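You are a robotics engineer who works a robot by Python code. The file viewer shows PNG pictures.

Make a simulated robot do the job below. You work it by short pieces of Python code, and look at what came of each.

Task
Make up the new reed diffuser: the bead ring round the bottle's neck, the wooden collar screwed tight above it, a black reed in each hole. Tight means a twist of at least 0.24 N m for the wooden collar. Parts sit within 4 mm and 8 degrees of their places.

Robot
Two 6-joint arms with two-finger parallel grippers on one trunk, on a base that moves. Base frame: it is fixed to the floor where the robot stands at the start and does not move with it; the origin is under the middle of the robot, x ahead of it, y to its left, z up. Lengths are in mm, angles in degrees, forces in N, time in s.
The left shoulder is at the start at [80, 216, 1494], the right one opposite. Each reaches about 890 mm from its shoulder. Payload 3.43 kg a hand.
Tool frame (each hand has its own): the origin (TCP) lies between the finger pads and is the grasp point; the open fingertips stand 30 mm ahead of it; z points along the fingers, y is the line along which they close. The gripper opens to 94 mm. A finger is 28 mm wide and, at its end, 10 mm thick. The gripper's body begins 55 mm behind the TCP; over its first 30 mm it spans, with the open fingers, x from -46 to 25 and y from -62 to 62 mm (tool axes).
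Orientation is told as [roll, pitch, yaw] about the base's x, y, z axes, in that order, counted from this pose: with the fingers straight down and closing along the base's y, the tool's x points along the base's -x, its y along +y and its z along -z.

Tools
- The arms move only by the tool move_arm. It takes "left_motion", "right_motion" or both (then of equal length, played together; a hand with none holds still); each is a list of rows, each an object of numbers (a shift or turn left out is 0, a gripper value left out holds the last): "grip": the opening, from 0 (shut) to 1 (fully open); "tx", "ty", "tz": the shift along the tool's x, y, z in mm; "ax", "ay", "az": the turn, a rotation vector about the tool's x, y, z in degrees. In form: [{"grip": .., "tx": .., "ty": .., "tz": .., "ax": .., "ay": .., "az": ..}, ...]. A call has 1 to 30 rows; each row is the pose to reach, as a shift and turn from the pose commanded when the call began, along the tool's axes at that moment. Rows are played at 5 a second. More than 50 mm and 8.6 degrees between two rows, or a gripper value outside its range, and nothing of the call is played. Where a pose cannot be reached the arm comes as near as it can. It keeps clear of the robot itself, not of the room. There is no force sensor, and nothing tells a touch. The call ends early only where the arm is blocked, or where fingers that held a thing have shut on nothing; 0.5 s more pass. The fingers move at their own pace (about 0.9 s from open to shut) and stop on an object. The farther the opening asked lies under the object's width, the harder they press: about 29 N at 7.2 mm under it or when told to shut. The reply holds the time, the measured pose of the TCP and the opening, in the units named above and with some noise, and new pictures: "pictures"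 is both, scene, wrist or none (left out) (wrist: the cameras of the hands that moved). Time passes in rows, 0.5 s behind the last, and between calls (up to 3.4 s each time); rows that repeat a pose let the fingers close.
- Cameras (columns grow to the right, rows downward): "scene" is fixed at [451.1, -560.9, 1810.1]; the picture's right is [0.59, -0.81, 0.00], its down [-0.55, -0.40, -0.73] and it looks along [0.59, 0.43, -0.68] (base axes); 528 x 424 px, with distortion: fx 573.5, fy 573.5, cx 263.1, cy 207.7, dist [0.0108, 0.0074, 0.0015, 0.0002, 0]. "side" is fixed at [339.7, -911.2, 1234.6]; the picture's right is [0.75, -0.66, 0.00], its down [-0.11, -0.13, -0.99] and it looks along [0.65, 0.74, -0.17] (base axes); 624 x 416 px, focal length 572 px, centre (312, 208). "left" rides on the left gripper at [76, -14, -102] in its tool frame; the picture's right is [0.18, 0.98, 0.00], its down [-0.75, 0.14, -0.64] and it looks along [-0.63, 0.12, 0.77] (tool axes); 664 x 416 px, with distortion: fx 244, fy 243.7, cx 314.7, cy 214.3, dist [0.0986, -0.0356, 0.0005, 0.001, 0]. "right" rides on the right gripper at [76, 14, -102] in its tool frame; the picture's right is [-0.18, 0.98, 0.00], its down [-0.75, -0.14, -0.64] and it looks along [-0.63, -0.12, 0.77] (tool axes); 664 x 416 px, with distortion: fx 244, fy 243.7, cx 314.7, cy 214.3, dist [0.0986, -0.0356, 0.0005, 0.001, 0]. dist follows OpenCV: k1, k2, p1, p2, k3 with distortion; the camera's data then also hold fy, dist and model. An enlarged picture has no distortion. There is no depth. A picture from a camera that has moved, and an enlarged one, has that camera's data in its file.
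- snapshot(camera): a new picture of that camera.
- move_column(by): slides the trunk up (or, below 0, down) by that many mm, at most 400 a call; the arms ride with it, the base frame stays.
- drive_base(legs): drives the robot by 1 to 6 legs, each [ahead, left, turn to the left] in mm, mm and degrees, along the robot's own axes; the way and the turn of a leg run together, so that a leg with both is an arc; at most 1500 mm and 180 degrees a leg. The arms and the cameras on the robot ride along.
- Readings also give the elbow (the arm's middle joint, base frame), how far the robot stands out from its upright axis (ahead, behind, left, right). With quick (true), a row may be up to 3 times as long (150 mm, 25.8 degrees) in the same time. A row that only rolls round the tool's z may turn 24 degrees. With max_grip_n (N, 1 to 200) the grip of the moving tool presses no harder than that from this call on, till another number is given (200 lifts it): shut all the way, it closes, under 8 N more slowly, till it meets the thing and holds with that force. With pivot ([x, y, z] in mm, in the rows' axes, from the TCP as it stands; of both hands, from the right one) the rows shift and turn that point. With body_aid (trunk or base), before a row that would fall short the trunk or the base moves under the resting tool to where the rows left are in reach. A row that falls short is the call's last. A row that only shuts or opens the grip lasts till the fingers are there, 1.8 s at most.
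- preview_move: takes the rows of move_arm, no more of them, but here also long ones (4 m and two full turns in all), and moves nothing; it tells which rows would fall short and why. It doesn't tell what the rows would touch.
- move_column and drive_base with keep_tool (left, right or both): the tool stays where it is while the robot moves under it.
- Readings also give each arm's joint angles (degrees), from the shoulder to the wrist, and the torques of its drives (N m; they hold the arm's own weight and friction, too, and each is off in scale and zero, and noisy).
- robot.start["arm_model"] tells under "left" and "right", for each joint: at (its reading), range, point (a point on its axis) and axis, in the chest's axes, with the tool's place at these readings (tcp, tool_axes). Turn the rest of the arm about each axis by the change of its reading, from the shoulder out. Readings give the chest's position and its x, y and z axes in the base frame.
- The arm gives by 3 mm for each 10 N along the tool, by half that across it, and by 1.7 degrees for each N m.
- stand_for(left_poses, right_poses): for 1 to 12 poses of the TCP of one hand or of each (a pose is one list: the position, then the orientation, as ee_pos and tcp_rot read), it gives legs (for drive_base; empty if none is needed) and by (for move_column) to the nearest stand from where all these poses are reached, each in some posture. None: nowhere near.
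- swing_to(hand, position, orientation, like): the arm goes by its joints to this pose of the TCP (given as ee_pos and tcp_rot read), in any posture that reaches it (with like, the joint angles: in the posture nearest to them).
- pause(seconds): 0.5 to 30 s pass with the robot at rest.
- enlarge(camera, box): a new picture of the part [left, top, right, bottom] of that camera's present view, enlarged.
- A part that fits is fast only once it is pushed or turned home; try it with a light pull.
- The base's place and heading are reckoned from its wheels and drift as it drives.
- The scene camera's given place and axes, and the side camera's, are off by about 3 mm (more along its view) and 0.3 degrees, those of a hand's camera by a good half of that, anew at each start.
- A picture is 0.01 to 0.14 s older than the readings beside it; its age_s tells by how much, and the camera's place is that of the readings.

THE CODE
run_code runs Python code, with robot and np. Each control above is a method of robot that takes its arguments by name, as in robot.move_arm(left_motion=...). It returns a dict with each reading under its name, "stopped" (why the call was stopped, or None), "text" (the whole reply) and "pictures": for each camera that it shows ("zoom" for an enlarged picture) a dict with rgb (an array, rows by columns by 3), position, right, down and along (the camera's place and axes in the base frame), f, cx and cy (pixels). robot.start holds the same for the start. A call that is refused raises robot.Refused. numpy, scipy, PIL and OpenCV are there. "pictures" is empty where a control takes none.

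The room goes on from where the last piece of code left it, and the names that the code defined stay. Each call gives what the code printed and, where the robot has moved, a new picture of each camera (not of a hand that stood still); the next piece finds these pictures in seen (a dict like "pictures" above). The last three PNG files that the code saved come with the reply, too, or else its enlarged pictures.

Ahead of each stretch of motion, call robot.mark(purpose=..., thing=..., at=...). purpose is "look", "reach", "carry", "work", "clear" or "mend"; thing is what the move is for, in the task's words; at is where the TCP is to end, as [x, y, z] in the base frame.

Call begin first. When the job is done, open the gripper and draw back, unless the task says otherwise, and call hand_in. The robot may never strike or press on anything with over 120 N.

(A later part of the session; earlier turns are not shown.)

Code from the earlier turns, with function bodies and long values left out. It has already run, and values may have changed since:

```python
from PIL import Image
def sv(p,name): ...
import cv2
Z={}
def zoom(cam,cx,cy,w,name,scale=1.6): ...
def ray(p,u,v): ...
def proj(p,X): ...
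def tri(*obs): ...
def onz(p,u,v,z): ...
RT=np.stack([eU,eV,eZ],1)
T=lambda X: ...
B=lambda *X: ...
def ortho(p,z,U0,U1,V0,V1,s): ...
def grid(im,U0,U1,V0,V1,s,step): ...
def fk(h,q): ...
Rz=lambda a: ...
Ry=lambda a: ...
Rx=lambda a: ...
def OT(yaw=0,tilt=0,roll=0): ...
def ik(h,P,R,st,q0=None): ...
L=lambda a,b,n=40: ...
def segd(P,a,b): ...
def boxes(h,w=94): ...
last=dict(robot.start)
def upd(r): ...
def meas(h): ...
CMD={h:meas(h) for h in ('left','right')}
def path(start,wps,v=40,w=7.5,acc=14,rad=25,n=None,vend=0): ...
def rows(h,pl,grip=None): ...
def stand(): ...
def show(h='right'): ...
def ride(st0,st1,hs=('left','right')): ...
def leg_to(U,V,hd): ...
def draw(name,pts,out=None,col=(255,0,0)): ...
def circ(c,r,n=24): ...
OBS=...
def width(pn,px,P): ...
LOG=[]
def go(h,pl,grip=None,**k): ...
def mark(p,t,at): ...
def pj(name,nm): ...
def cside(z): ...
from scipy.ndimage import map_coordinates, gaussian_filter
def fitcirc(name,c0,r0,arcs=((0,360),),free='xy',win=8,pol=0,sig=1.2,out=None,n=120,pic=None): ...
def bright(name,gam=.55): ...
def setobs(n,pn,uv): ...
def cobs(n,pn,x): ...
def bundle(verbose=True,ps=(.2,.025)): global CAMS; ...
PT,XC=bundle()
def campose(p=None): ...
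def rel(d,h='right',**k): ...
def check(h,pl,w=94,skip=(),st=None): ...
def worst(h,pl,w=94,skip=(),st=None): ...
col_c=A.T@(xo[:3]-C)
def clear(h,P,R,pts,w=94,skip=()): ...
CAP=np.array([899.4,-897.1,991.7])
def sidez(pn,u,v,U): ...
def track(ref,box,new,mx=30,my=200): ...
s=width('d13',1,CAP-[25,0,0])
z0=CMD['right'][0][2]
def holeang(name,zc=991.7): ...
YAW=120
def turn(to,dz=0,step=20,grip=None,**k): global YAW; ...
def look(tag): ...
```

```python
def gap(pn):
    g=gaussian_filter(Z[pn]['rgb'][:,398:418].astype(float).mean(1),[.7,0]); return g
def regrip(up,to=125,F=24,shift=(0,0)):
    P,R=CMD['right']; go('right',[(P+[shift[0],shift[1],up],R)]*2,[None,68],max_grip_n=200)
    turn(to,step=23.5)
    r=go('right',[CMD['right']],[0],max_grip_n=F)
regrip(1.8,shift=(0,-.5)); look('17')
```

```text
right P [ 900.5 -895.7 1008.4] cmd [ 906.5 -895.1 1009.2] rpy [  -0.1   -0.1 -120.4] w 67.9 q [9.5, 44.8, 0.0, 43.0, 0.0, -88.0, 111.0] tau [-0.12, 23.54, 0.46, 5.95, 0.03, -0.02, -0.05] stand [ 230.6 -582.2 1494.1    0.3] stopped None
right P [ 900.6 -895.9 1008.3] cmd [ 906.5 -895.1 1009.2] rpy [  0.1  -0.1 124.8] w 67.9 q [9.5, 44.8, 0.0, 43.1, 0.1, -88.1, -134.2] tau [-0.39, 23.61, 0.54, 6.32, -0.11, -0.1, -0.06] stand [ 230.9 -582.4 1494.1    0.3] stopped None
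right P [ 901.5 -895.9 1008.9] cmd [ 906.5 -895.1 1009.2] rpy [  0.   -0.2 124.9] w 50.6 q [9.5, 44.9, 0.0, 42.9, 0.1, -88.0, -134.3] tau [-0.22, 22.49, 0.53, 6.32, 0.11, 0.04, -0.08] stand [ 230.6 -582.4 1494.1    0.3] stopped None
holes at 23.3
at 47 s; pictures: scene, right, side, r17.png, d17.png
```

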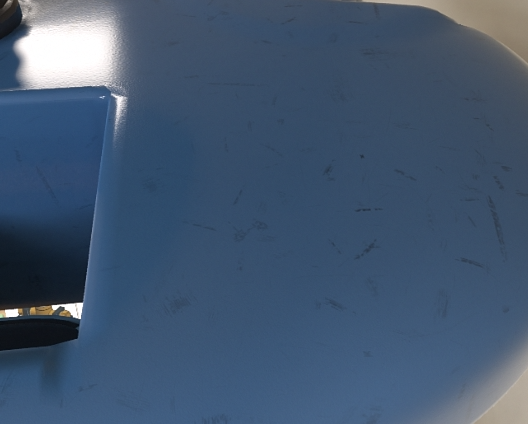

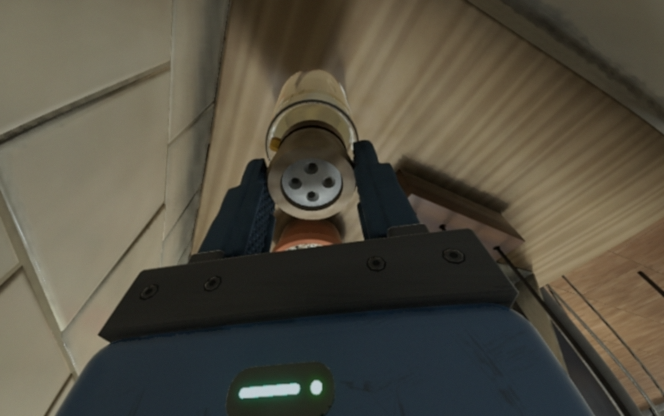

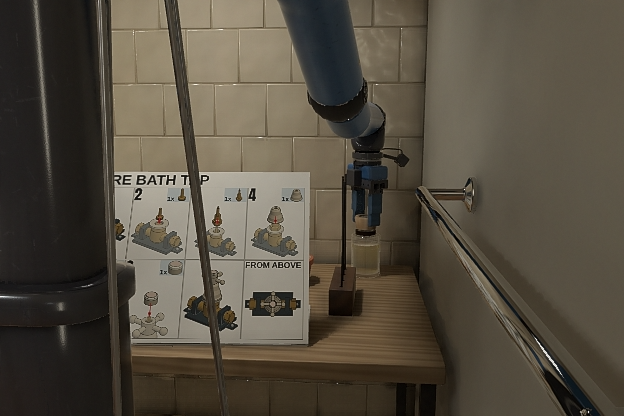

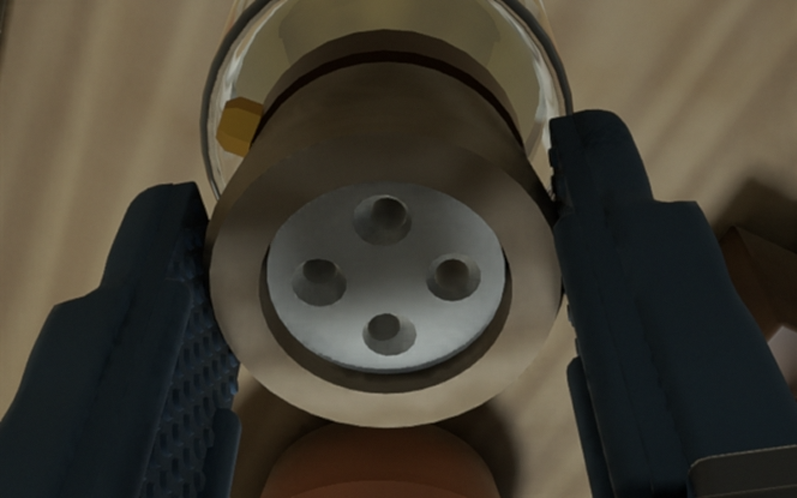

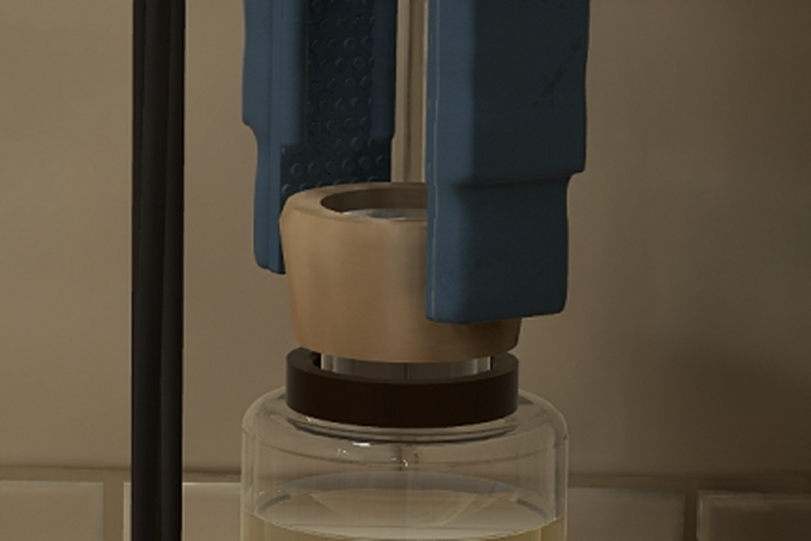

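```python
def turn(to,dz=0,step=20,grip=None,pre=0,**k):
    global YAW
    n=int(np.ceil(abs(to-YAW)/step)); w=np.ones(n)
    if n>=3: w=np.r_[.5,np.ones(n-1),.5]
    s=np.cumsum(w)/w.sum(); P=CMD['right'][0]
    pl=[(P+[0,0,pre*t],OT(YAW)) for t in ((.5,1) if pre else ())]
    pl+=[(P+[0,0,pre+dz*t],OT(YAW+(to-YAW)*t)) for t in s]; r=go('right',pl,grip,**k); YAW=to; return r
r=turn(-120,dz=-2,pre=-5); look('18')
for pn in ('d14','d17','d18'):
    g=gap(pn).mean(1); print(pn,[(y,int(g[y])) for y in range(348,392,2)])
```

```text
right P [ 900.1 -895.9 1006.6] cmd [ 906.5 -895.1 1002.2] rpy [   0.2   -0.1 -120. ] w 50.6 q [9.5, 45.1, 0.0, 41.9, -0.1, -87.0, 110.6] tau [0.56, 18.42, 0.46, 3.91, -0.01, 0.3, 0.03] stand [ 228.7 -583.  1493.9    0.3] stopped None
holes at 25.2
d14 [(348, 72), (350, 73), (352, 65), (354, 40), (356, 37), (358, 38), (360, 38), (362, 38), (364, 38), (366, 38), (368, 38), (370, 38), (372, 38), (374, 38), (376, 38), (378, 38), (380, 36), (382, 34), (384, 18), (386, 12), (388, 13), (390, 14)]
d17 [(348, 80), (350, 80), (352, 79), (354, 79), (356, 78), (358, 77), (360, 81), (362, 60), (364, 37), (366, 38), (368, 38), (370, 38), (372, 39), (374, 39), (376, 39), (378, 38), (380, 34), (382, 32), (384, 21), (386, 13), (388, 13), (390, 14)]
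d18 [(348, 56), (350, 56), (352, 57), (354, 57), (356, 58), (358, 58), (360, 60), (362, 60), (364, 60), (366, 60), (368, 59), (370, 59), (372, 54), (374, 39), (376, 40), (378, 39), (380, 29), (382, 28), (384, 20), (386, 12), (388, 13), (390, 13)]
at 51 s; pictures: scene, right, side, r18.png, d18.png
```

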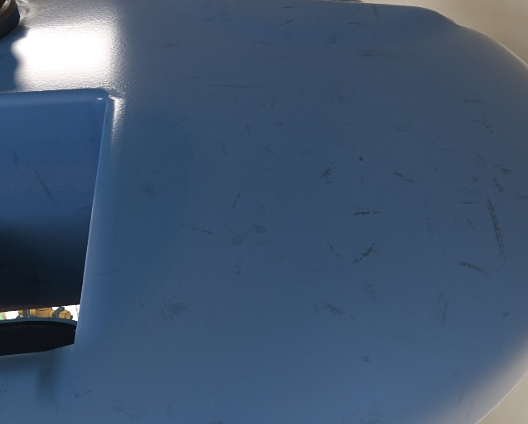

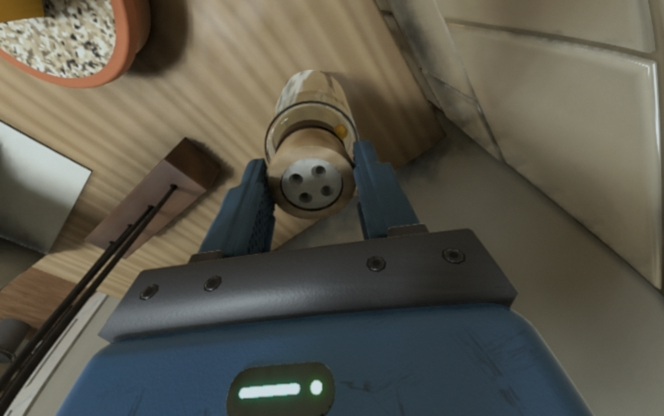

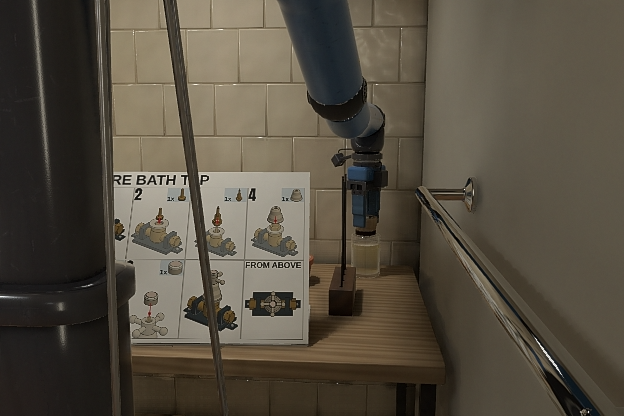

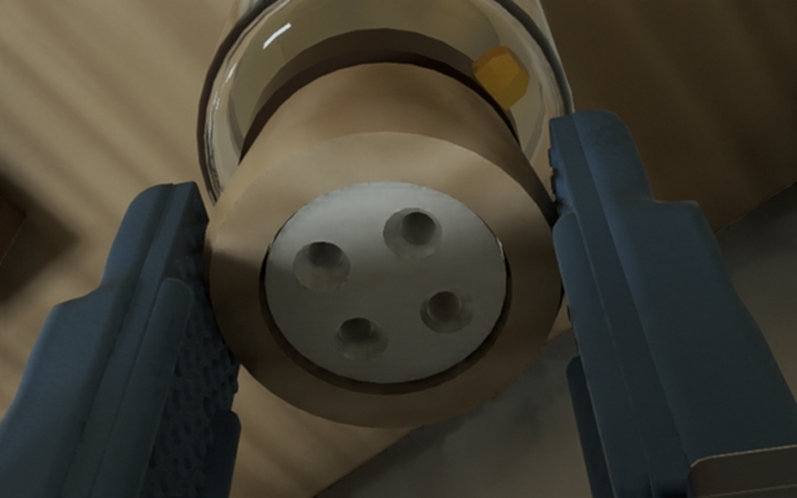

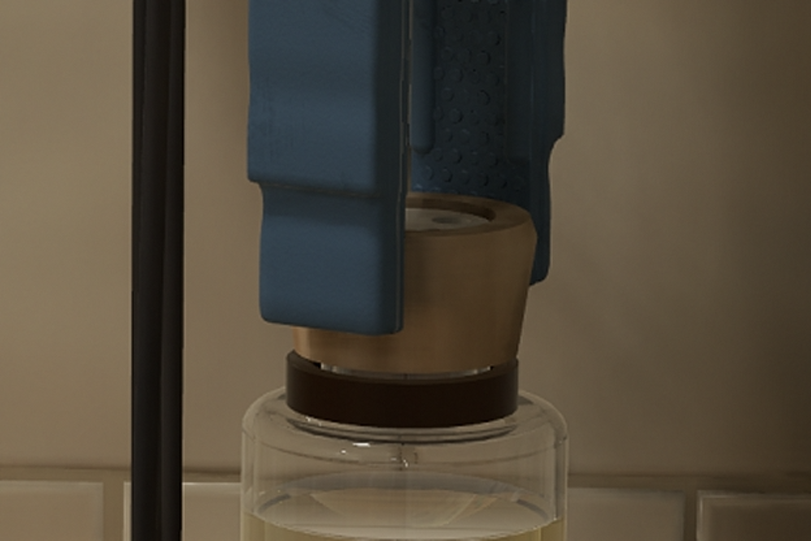

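```python
regrip(4.0,to=135,F=28,shift=(0,.2))
r=turn(-105,dz=-2,pre=-6); look('19')
g=gap('d19').mean(1); print([(y,int(g[y])) for y in range(370,392,1)])
```

```text
right P [ 901.2 -896.6 1005. ] cmd [ 906.5 -894.9 1006.2] rpy [   0.1   -0.1 -120.1] w 67.9 q [9.4, 44.7, 0.0, 42.7, -0.1, -87.3, 110.7] tau [-0.09, 22.86, 0.55, 6.4, -0.03, -0.04, -0.01] stand [ 232.6 -582.8 1494.1    0.3] stopped None
right P [ 900.8 -896.6 1005.5] cmd [ 906.5 -894.9 1006.2] rpy [  0.2   0.  135. ] w 67.9 q [9.5, 45.0, 0.0, 42.1, -0.1, -87.3, -144.4] tau [-0.15, 23.41, 0.44, 6.02, -0.06, 0.01, 0.04] stand [ 232.3 -582.7 1494.1    0.3] stopped None
right P [ 901.  -896.4 1005.5] cmd [ 906.5 -894.9 1006.2] rpy [  0.2   0.  135. ] w 49.4 q [9.5, 45.2, 0.0, 41.9, -0.1, -87.2, -144.4] tau [-0.49, 22.96, 0.6, 5.79, -0.04, -0.02, 0.03] stand [ 232.1 -582.7 1494.1    0.3] stopped None
right P [ 900.2 -895.2 1002.5] cmd [ 906.5 -894.9  998.2] rpy [   0.3   -0.  -105.1] w 49.3 q [9.5, 45.2, 0.0, 41.2, 0.0, -86.2, 95.7] tau [0.02, 16.61, 0.44, 3.22, -0.29, 0.05, 0.02] stand [ 229.5 -581.7 1494.5    0.3] stopped None
holes at 22.8
[(370, 47), (371, 47), (372, 47), (373, 47), (374, 46), (375, 45), (376, 44), (377, 43), (378, 42), (379, 41), (380, 41), (381, 39), (382, 32), (383, 22), (384, 15), (385, 12), (386, 12), (387, 12), (388, 12), (389, 12), (390, 12), (391, 12)]
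at 60 s; pictures: scene, right, side, r19.png, d19.png
```

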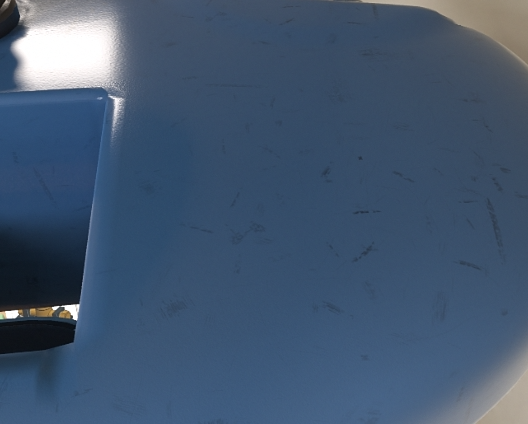

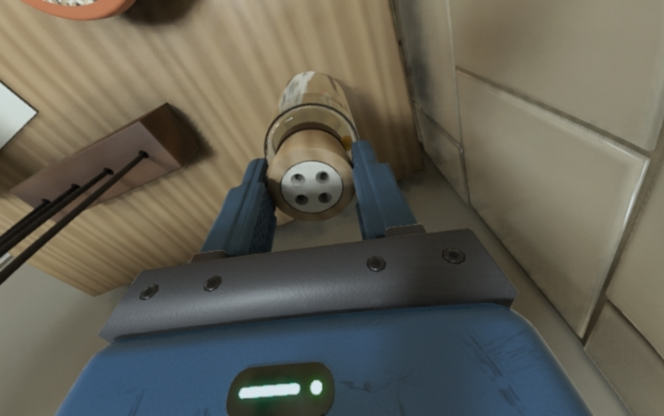

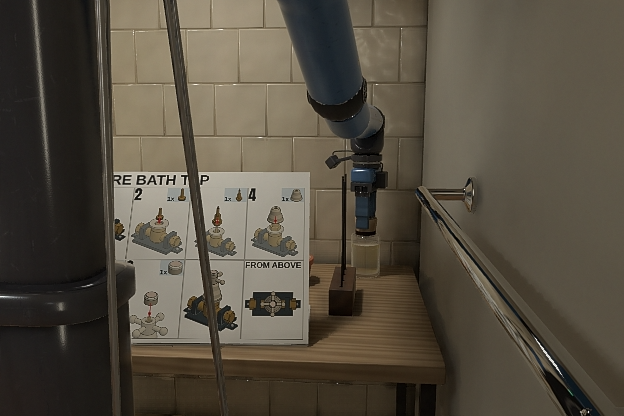

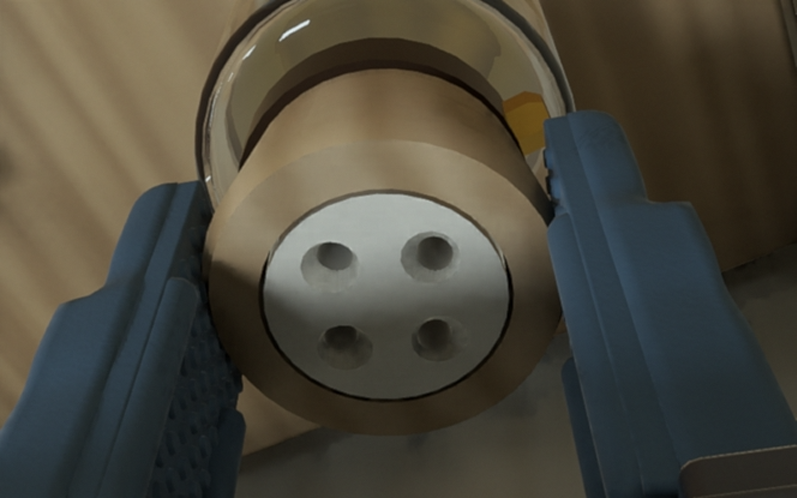

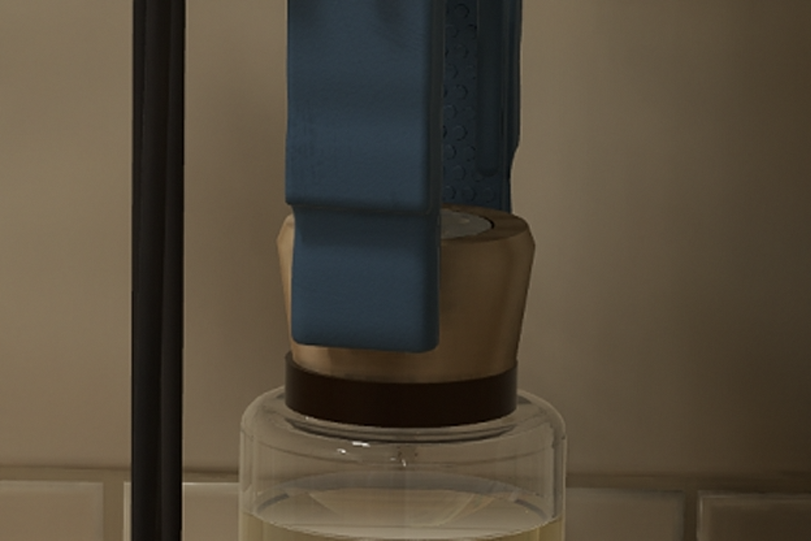

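```python
free=[l[4] for l in LOG[:17]]; print('free j7',np.mean([f[6] for f in free]),np.std([f[6] for f in free]))
r=turn(-122,dz=0,pre=-4,step=5); look('20')
def rect(name,s=12,R=34,zc=991.7):
    z=Z[name]; C,A=campose(z); c=C+A@col_c; zc=c[2]
    return ortho(z,zc,c[0]-R,c[0]+R,c[1]-R,c[1]+R,1/s)[:2*R*s-1,:2*R*s-1]
Image.fromarray((255*(np.hstack([rect(n,8) for n in ('r19','r20')])/255.)**.6).astype(np.uint8)).save('cmp.png')
```

```text
free j7 -0.011176470588235298 0.026981988096893447
right P [ 902.2 -895.4 1003. ] cmd [ 906.5 -894.9  994.2] rpy [   0.4    0.3 -121.7] w 49.2 q [9.5, 45.6, 0.0, 40.2, 0.2, -85.4, 112.3] tau [0.39, 13.87, 0.36, 2.85, -0.26, 0.16, 0.27] stand [ 227.  -583.  1493.8    0.3] stopped None
holes at 22.7
at 62 s; pictures: scene, right, side, r20.png, d20.png, cmp.png
```

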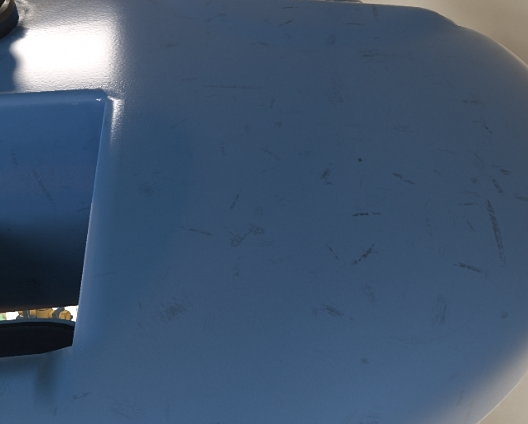

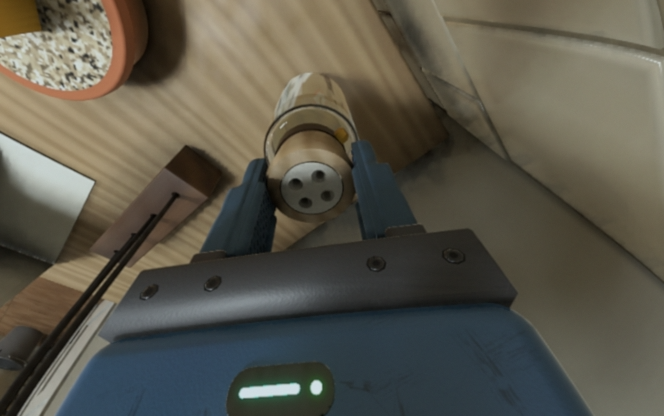

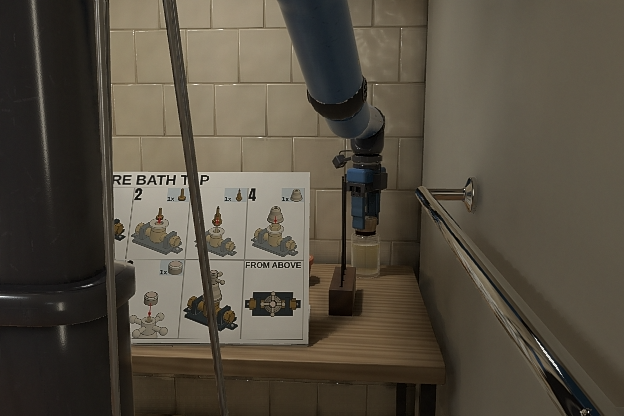

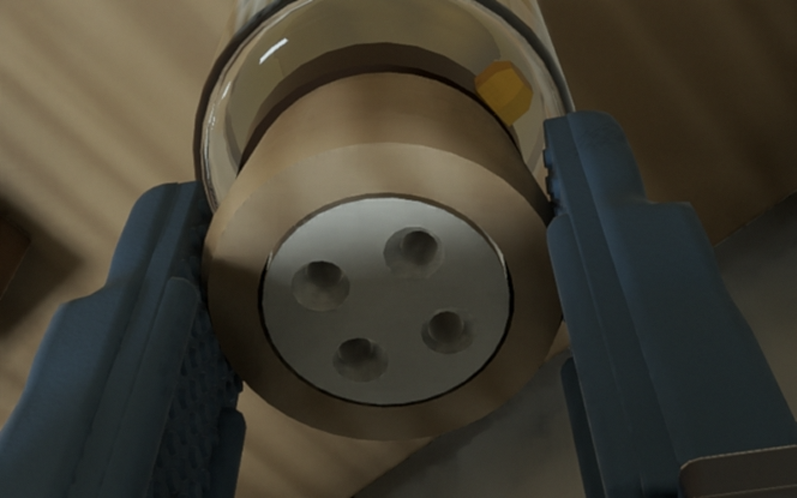

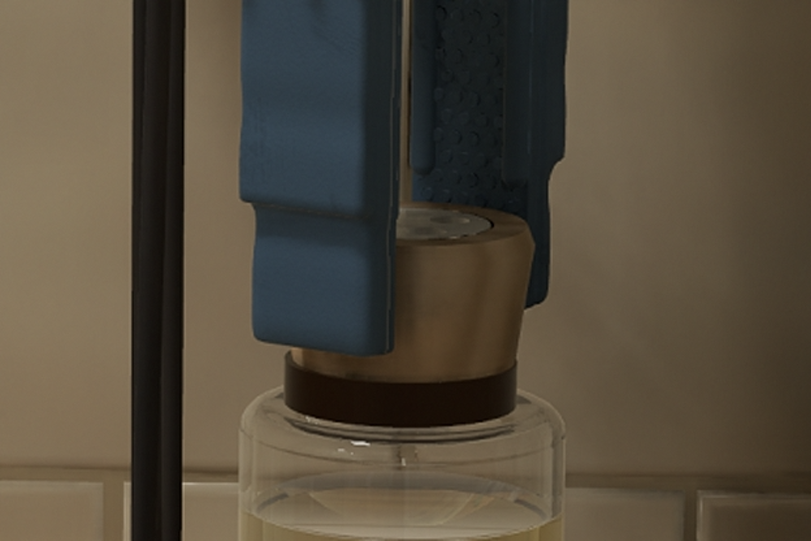

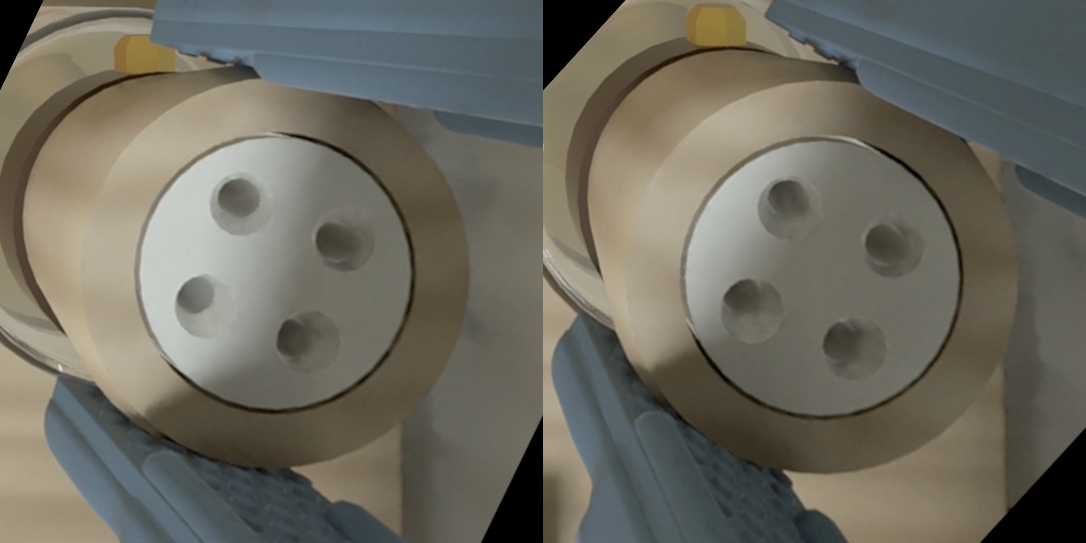

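```python
r=turn(-128,dz=0,pre=-3,step=3); look('21')
r=upd(robot.pause(seconds=0.5)); show()
Image.fromarray((255*(np.hstack([rect(n,8) for n in ('r20','r21')])/255.)**.6).astype(np.uint8)).save('cmp.png')
```

```text
right P [ 902.1 -894.4 1001.5] cmd [ 906.5 -894.9  991.2] rpy [   0.5    0.1 -127.4] w 49.3 q [9.4, 45.9, 0.0, 39.1, 0.0, -84.7, 118.1] tau [0.27, 11.61, 0.44, 1.65, -0.16, -0.13, 0.39] stand [ 226.8 -582.7 1493.7    0.3] stopped None
holes at 17.3
right P [ 902.2 -894.5 1001.5] cmd [ 906.5 -894.9  991.2] rpy [   0.4    0.2 -127.5] w 49.3 q [9.4, 45.9, 0.0, 39.2, 0.0, -84.7, 118.2] tau [0.39, 11.54, 0.46, 1.78, -0.17, -0.03, 0.34] stand [ 227.  -582.8 1493.8    0.3] stopped None
at 63 s; pictures: scene, right, side, r21.png, d21.png, cmp.png
```

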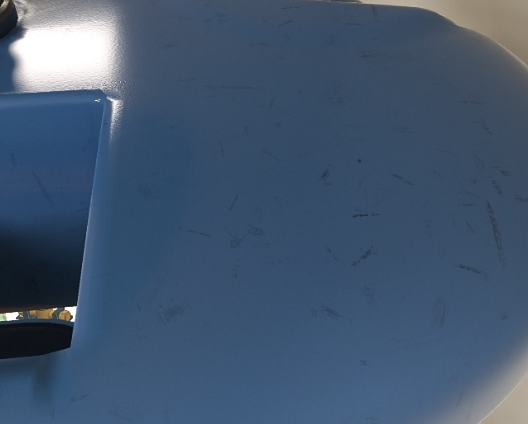

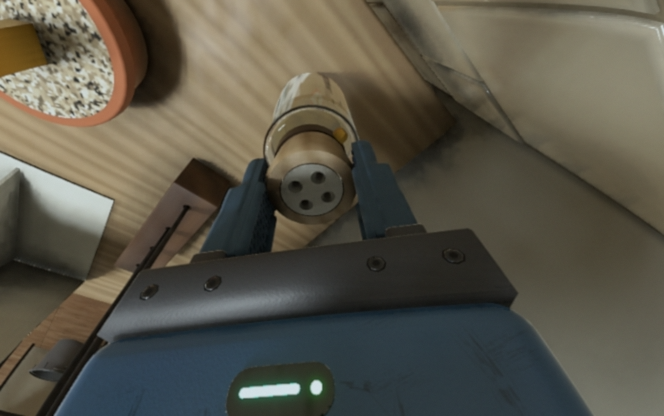

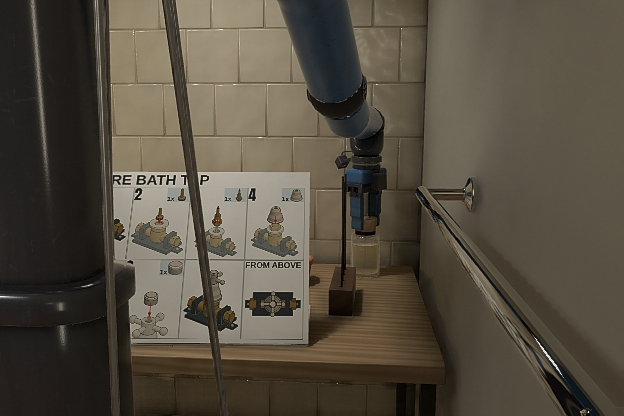

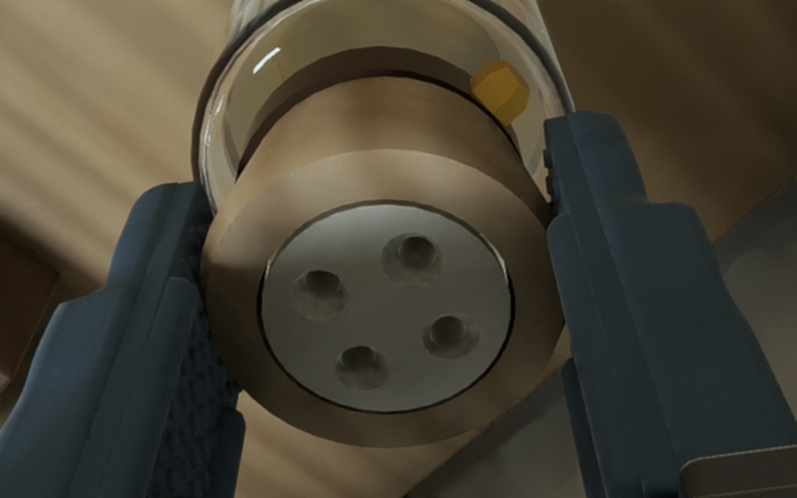

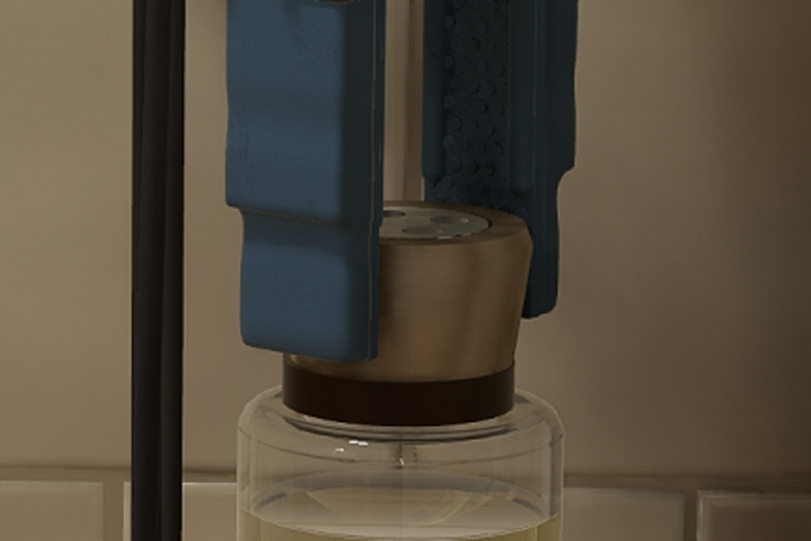

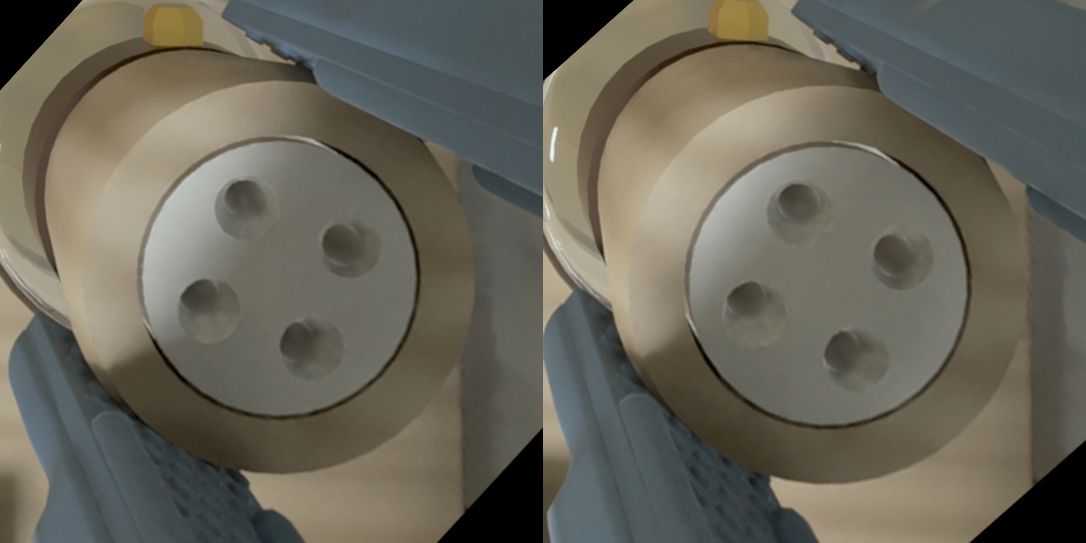

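```python
zoom('side',366,246,104,'dA',1.4)
r=go('right',rel([0,0,14.5],v=4,acc=3)); zoom('side',366,246,104,'dB',1.4); zoom('right',315,175,200,'r22',1.2)
```

```text
right P [ 900.4 -897.2 1007.1] cmd [ 906.5 -894.9 1005.7] rpy [   0.1    0.  -127.9] w 49.3 q [9.4, 44.7, 0.0, 42.8, 0.0, -87.5, 118.6] tau [-0.27, 25.11, 0.45, 7.25, -0.03, -0.09, -0.03] stand [ 231.9 -583.2 1493.2    0.3] stopped None
at 66 s; pictures: scene, right, left, side, dA.png, dB.png, r22.png
```

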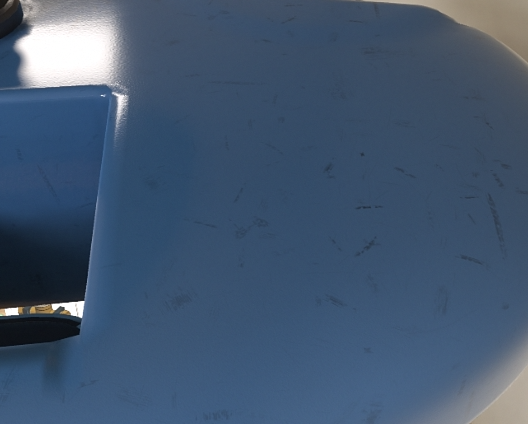

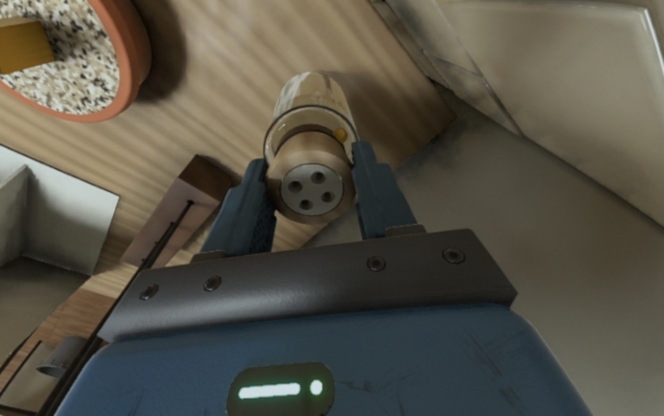

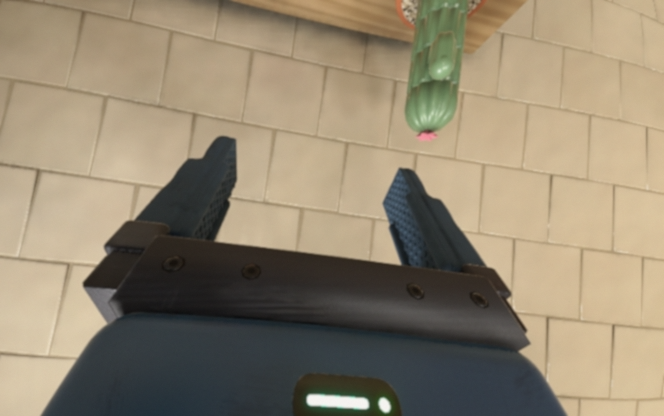

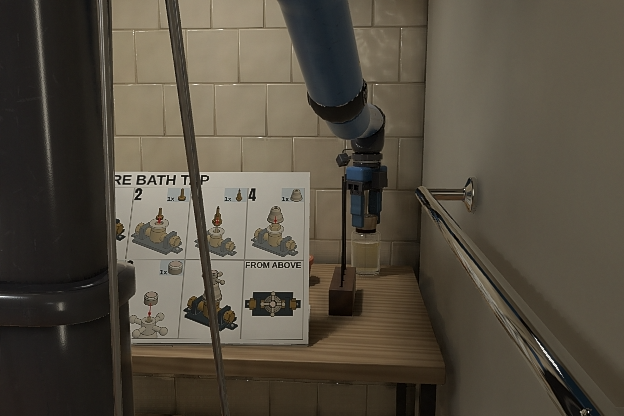

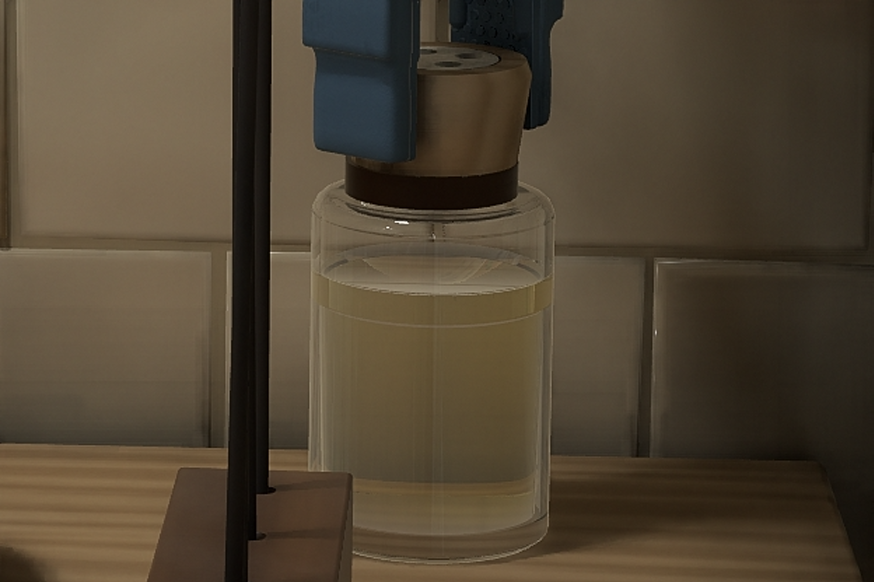

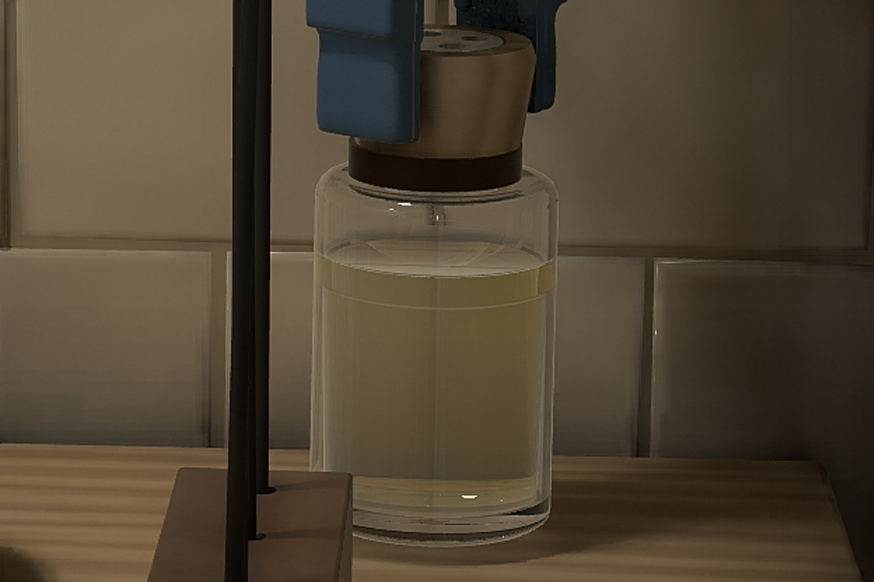

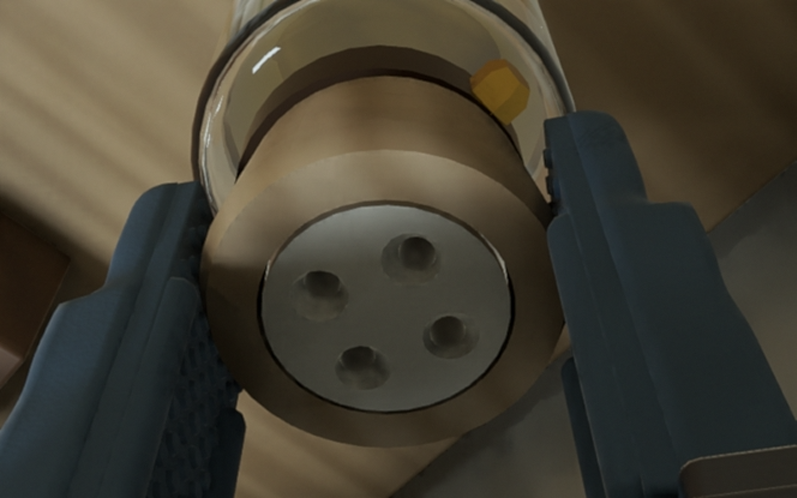

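```python
def gpose(top,D,x,t,yaw=0,axis=(0,0,1)):
    R=OT(yaw,t); return np.array(top)-D*np.array(axis)-R@np.array([x,0,31.]),R
for Uc in (130,145,160):
  st=[Uc,-583,1493.5,.3]; print('Uc',Uc)
  for n,D,x,t,hole in (('t4',42,-8,21,(910,-893)),('t3',32,-7,19,(891,-899)),('t2',20,-5,17,(903,-905)),('t1',20,-5,16,(898,-887))):
    o=[]
    for top in (PT[n],PT[n]+[0,0,55],[*hole,1243],[*hole,1106]):
        P,R=gpose(top,D,x,t); q,e,pts=ik('right',P,R,st); o.append((int(q[3]),round(float(q[5]),1),round(float(e),1),clear('right',P,R,pts,30,skip=('reeds',))[0]))
    P,R=gpose([*hole,1243],D,x,t); C=P+R@[76,14,-102]; print(' ',n,o,'view margin',round(np.degrees(np.arctan2(hole[0]-C[0],C[2]-992))-t+.8,1))
```

```text
Uc 130
  t4 [(119, -103.2, 0.0, ('card/body', 25)), (125, -113.5, 0.0, ('card/f1', 31)), (62, -95.8, 0.0, ('wallB/f1', 84)), (48, -76.2, 0.0, ('bottle/f2', 83))] view margin 2.4
  t3 [(111, -105.3, 0.0, ('card/body', 19)), (116, -114.7, 0.0, ('card/f1', 42)), (66, -101.2, 0.0, ('wallR/body', 79)), (55, -82.6, 0.0, ('wallR/body', 79))] view margin 2.8
  t2 [(104, -106.9, 0.0, ('card/body', 49)), (108, -115.0, 2.8, ('card/f1', 75)), (58, -100.3, 0.0, ('wallR/body', 73)), (46, -81.8, 0.0, ('wallR/body', 73))] view margin 3.0
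  t1 [(93, -103.9, 0.0, ('card/cam', 42)), (97, -112.1, 0.0, ('card/cam', 95)), (60, -102.2, 0.0, ('wallB/body', 86)), (48, -84.0, 0.0, ('wallB/body', 86))] view margin 3.6
Uc 145
  t4 [(122, -103.7, 0.0, ('card/body', 25)), (127, -114.2, 0.0, ('card/f1', 31)), (68, -98.7, 0.0, ('wallB/f1', 84)), (55, -79.5, 0.0, ('bottle/f2', 83))] view margin 2.4
  t3 [(114, -106.1, 0.0, ('card/body', 19)), (119, -115.0, 2.9, ('card/f1', 42)), (72, -103.9, 0.0, ('wallR/body', 79)), (61, -85.4, 0.0, ('wallR/body', 79))] view margin 2.8
  t2 [(107, -108.0, 0.0, ('card/body', 49)), (111, -115.0, 8.0, ('card/f1', 75)), (64, -103.5, 0.0, ('wallR/body', 73)), (54, -85.4, 0.0, ('wallR/body', 73))] view margin 3.0
  t1 [(96, -105.3, 0.0, ('card/cam', 42)), (101, -113.6, 0.0, ('card/cam', 95)), (66, -105.3, 0.0, ('wallB/body', 86)), (55, -87.4, 0.0, ('wallB/body', 86))] view margin 3.6
Uc 160
  t4 [(125, -104.1, 0.0, ('card/body', 25)), (130, -114.8, 0.0, ('card/f1', 31)), (73, -101.3, 0.0, ('wallB/f1', 84)), (61, -82.3, 0.0, ('card/elb', 75))] view margin 2.4
  t3 [(117, -106.8, 0.0, ('card/body', 19)), (122, -115.0, 6.4, ('card/f1', 42)), (76, -106.4, 0.0, ('wallR/body', 79)), (66, -87.9, 0.0, ('card/elb', 78))] view margin 2.8
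  t2 [(110, -109.0, 0.0, ('card/body', 49)), (114, -115.0, 12.8, ('card/f1', 75)), (70, -106.3, 0.0, ('wallR/body', 73)), (60, -88.4, 0.0, ('wallR/body', 73))] view margin 3.0
  t1 [(100, -106.6, 0.0, ('card/cam', 42)), (104, -115.0, 0.4, ('card/elb', 92)), (71, -108.0, 0.0, ('wallB/body', 86)), (62, -90.2, 0.0, ('wallB/body', 86))] view margin 3.6
at 66 s; pictures: none, as the robot has not moved
```

```python
OBS['card']=[('dt',27,87),('sp',903,429),('r1',1057,319)]; PT,XC=bundle(False); print(PT['card'])
r=go('right',rel([0,0.5,-5.2],v=2.5,acc=2)); zoom('side',366,246,104,'dC',1.2)
print(last['right_joint torques'][1])
if last['right_joint torques'][1]<24:
    mark('clear','wooden collar',[850,-885,1170])
    go('right',[CMD['right']],[68],max_grip_n=200)
    P0=CMD['right'][0]
    pl=path(CMD['right'],[(P0+[0,0,45],OT(-100)),(P0+[-15,4,120],OT(-45,4)),([850,-885,1170],OT(0,18))],v=40,w=8.4,rad=15)
    c,e=worst('right',pl,68,skip=('bottle',))
    g=[68 if p[0][2]<P0[2]+55 else None for p in pl]; k=g.index(None); g=[None]*k+list(np.linspace(68,30,len(pl)-k+1)[1:])
    if c>0 and e<1: r=go('right',pl,g)
    zoom('right',325,115,120,'r23',1.4); zoom('side',366,246,104,'dD',1.4)
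```

```text
[ 630.  -796.5 1123.4]
right P [ 901.3 -894.4 1000.6] cmd [ 906.5 -894.4 1000.5] rpy [   0.1    0.  -127.9] w 49.3 q [9.3, 44.8, 0.0, 41.7, 0.0, -86.5, 118.7] tau [0.43, 24.77, 0.47, 6.97, 0.0, 0.04, -0.08] stand [ 231.9 -583.2 1493.2    0.3] stopped None
24.77
at 66 s; pictures: scene, right, side, dC.png
```

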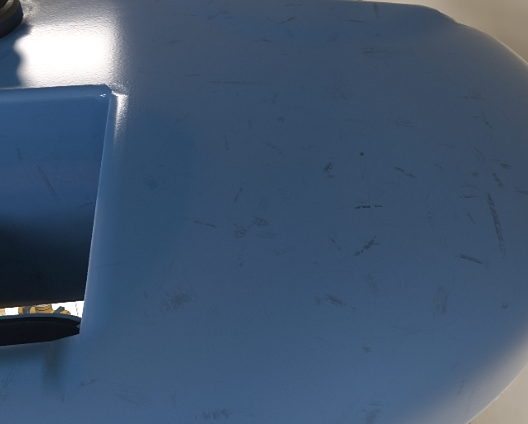

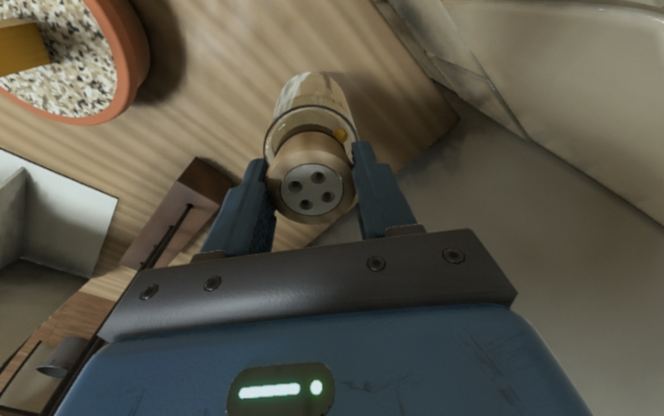

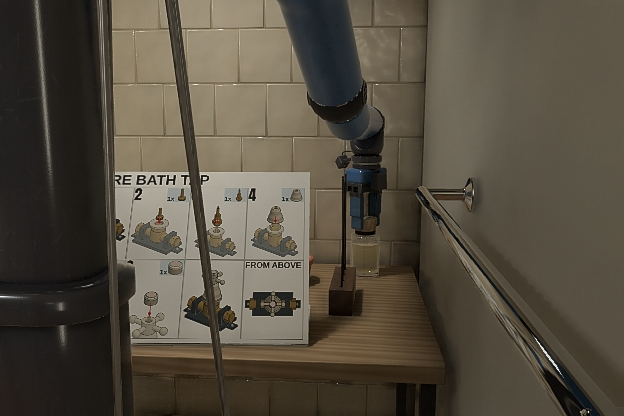

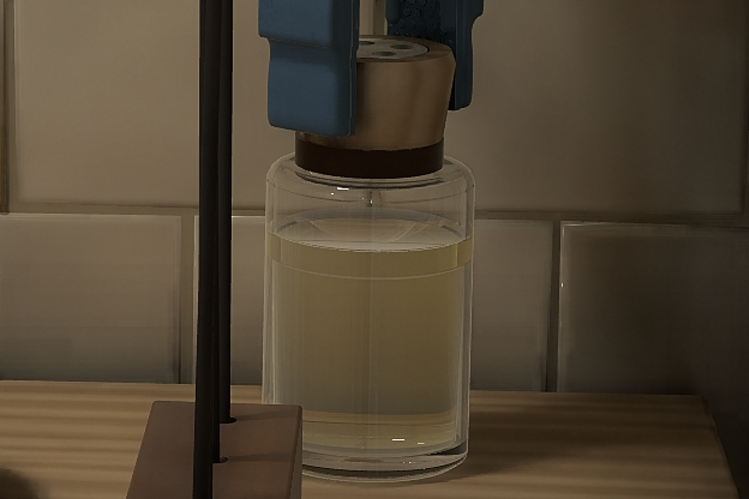

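```python
mark('clear','wooden collar',[850,-885,1170])
p1=(CMD['right'][0]+[0,-.4,-1.2],CMD['right'][1])
go('right',[p1,p1,p1],[None,None,68]); zoom('side',366,246,104,'dC',1.2)
P0=CMD['right'][0]
pl=path(CMD['right'],[(P0+[0,0,45],OT(-100)),(P0+[-15,4,120],OT(-45,4)),([850,-885,1170],OT(0,18))],v=40,w=8.4,rad=15)
c,e=worst('right',pl,68,skip=('bottle',))
g=[68 if p[0][2]<P0[2]+55 else None for p in pl]; k=g.index(None); g=[None]*k+list(np.linspace(68,30,len(pl)-k+1)[1:])
if c>0 and e<1 and last['right_grip_width']>66: r=go('right',pl,g)
zoom('right',325,105,120,'r23',1.4); zoom('side',366,246,104,'dD',1.4)
```

```text
right P [ 900.3 -896.8  999.4] cmd [ 906.5 -894.8  999.3] rpy [   0.     0.  -127.9] w 68.3 q [9.5, 45.1, 0.0, 40.8, 0.0, -85.9, 118.5] tau [-0.43, 23.28, 0.48, 6.27, 0.01, -0.04, -0.02] stand [ 231.6 -583.7 1493.2    0.3] stopped None
rows 19 worst ('wallB/cam', 4) ik 0.0 qmin [   8.7   28.6    0.    41.8   -2.6 -111.2   -8.8] qmax [ 10.9  44.8   0.  100.3   3.5 -86.5 117.1]
right P [ 843.7 -885.4 1167.5] cmd [ 850. -885. 1170.] rpy [  0.1 -18.1  -0.2] w 30.1 q [10.8, 28.9, 0.0, 99.9, 3.7, -111.1, -8.7] tau [-0.87, 18.81, 0.33, 5.95, 0.05, 0.19, 0.04] stand [ 231.6 -583.7 1493.2    0.3] stopped None
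at 72 s; pictures: scene, right, side, dC.png, r23.png, dD.png
```

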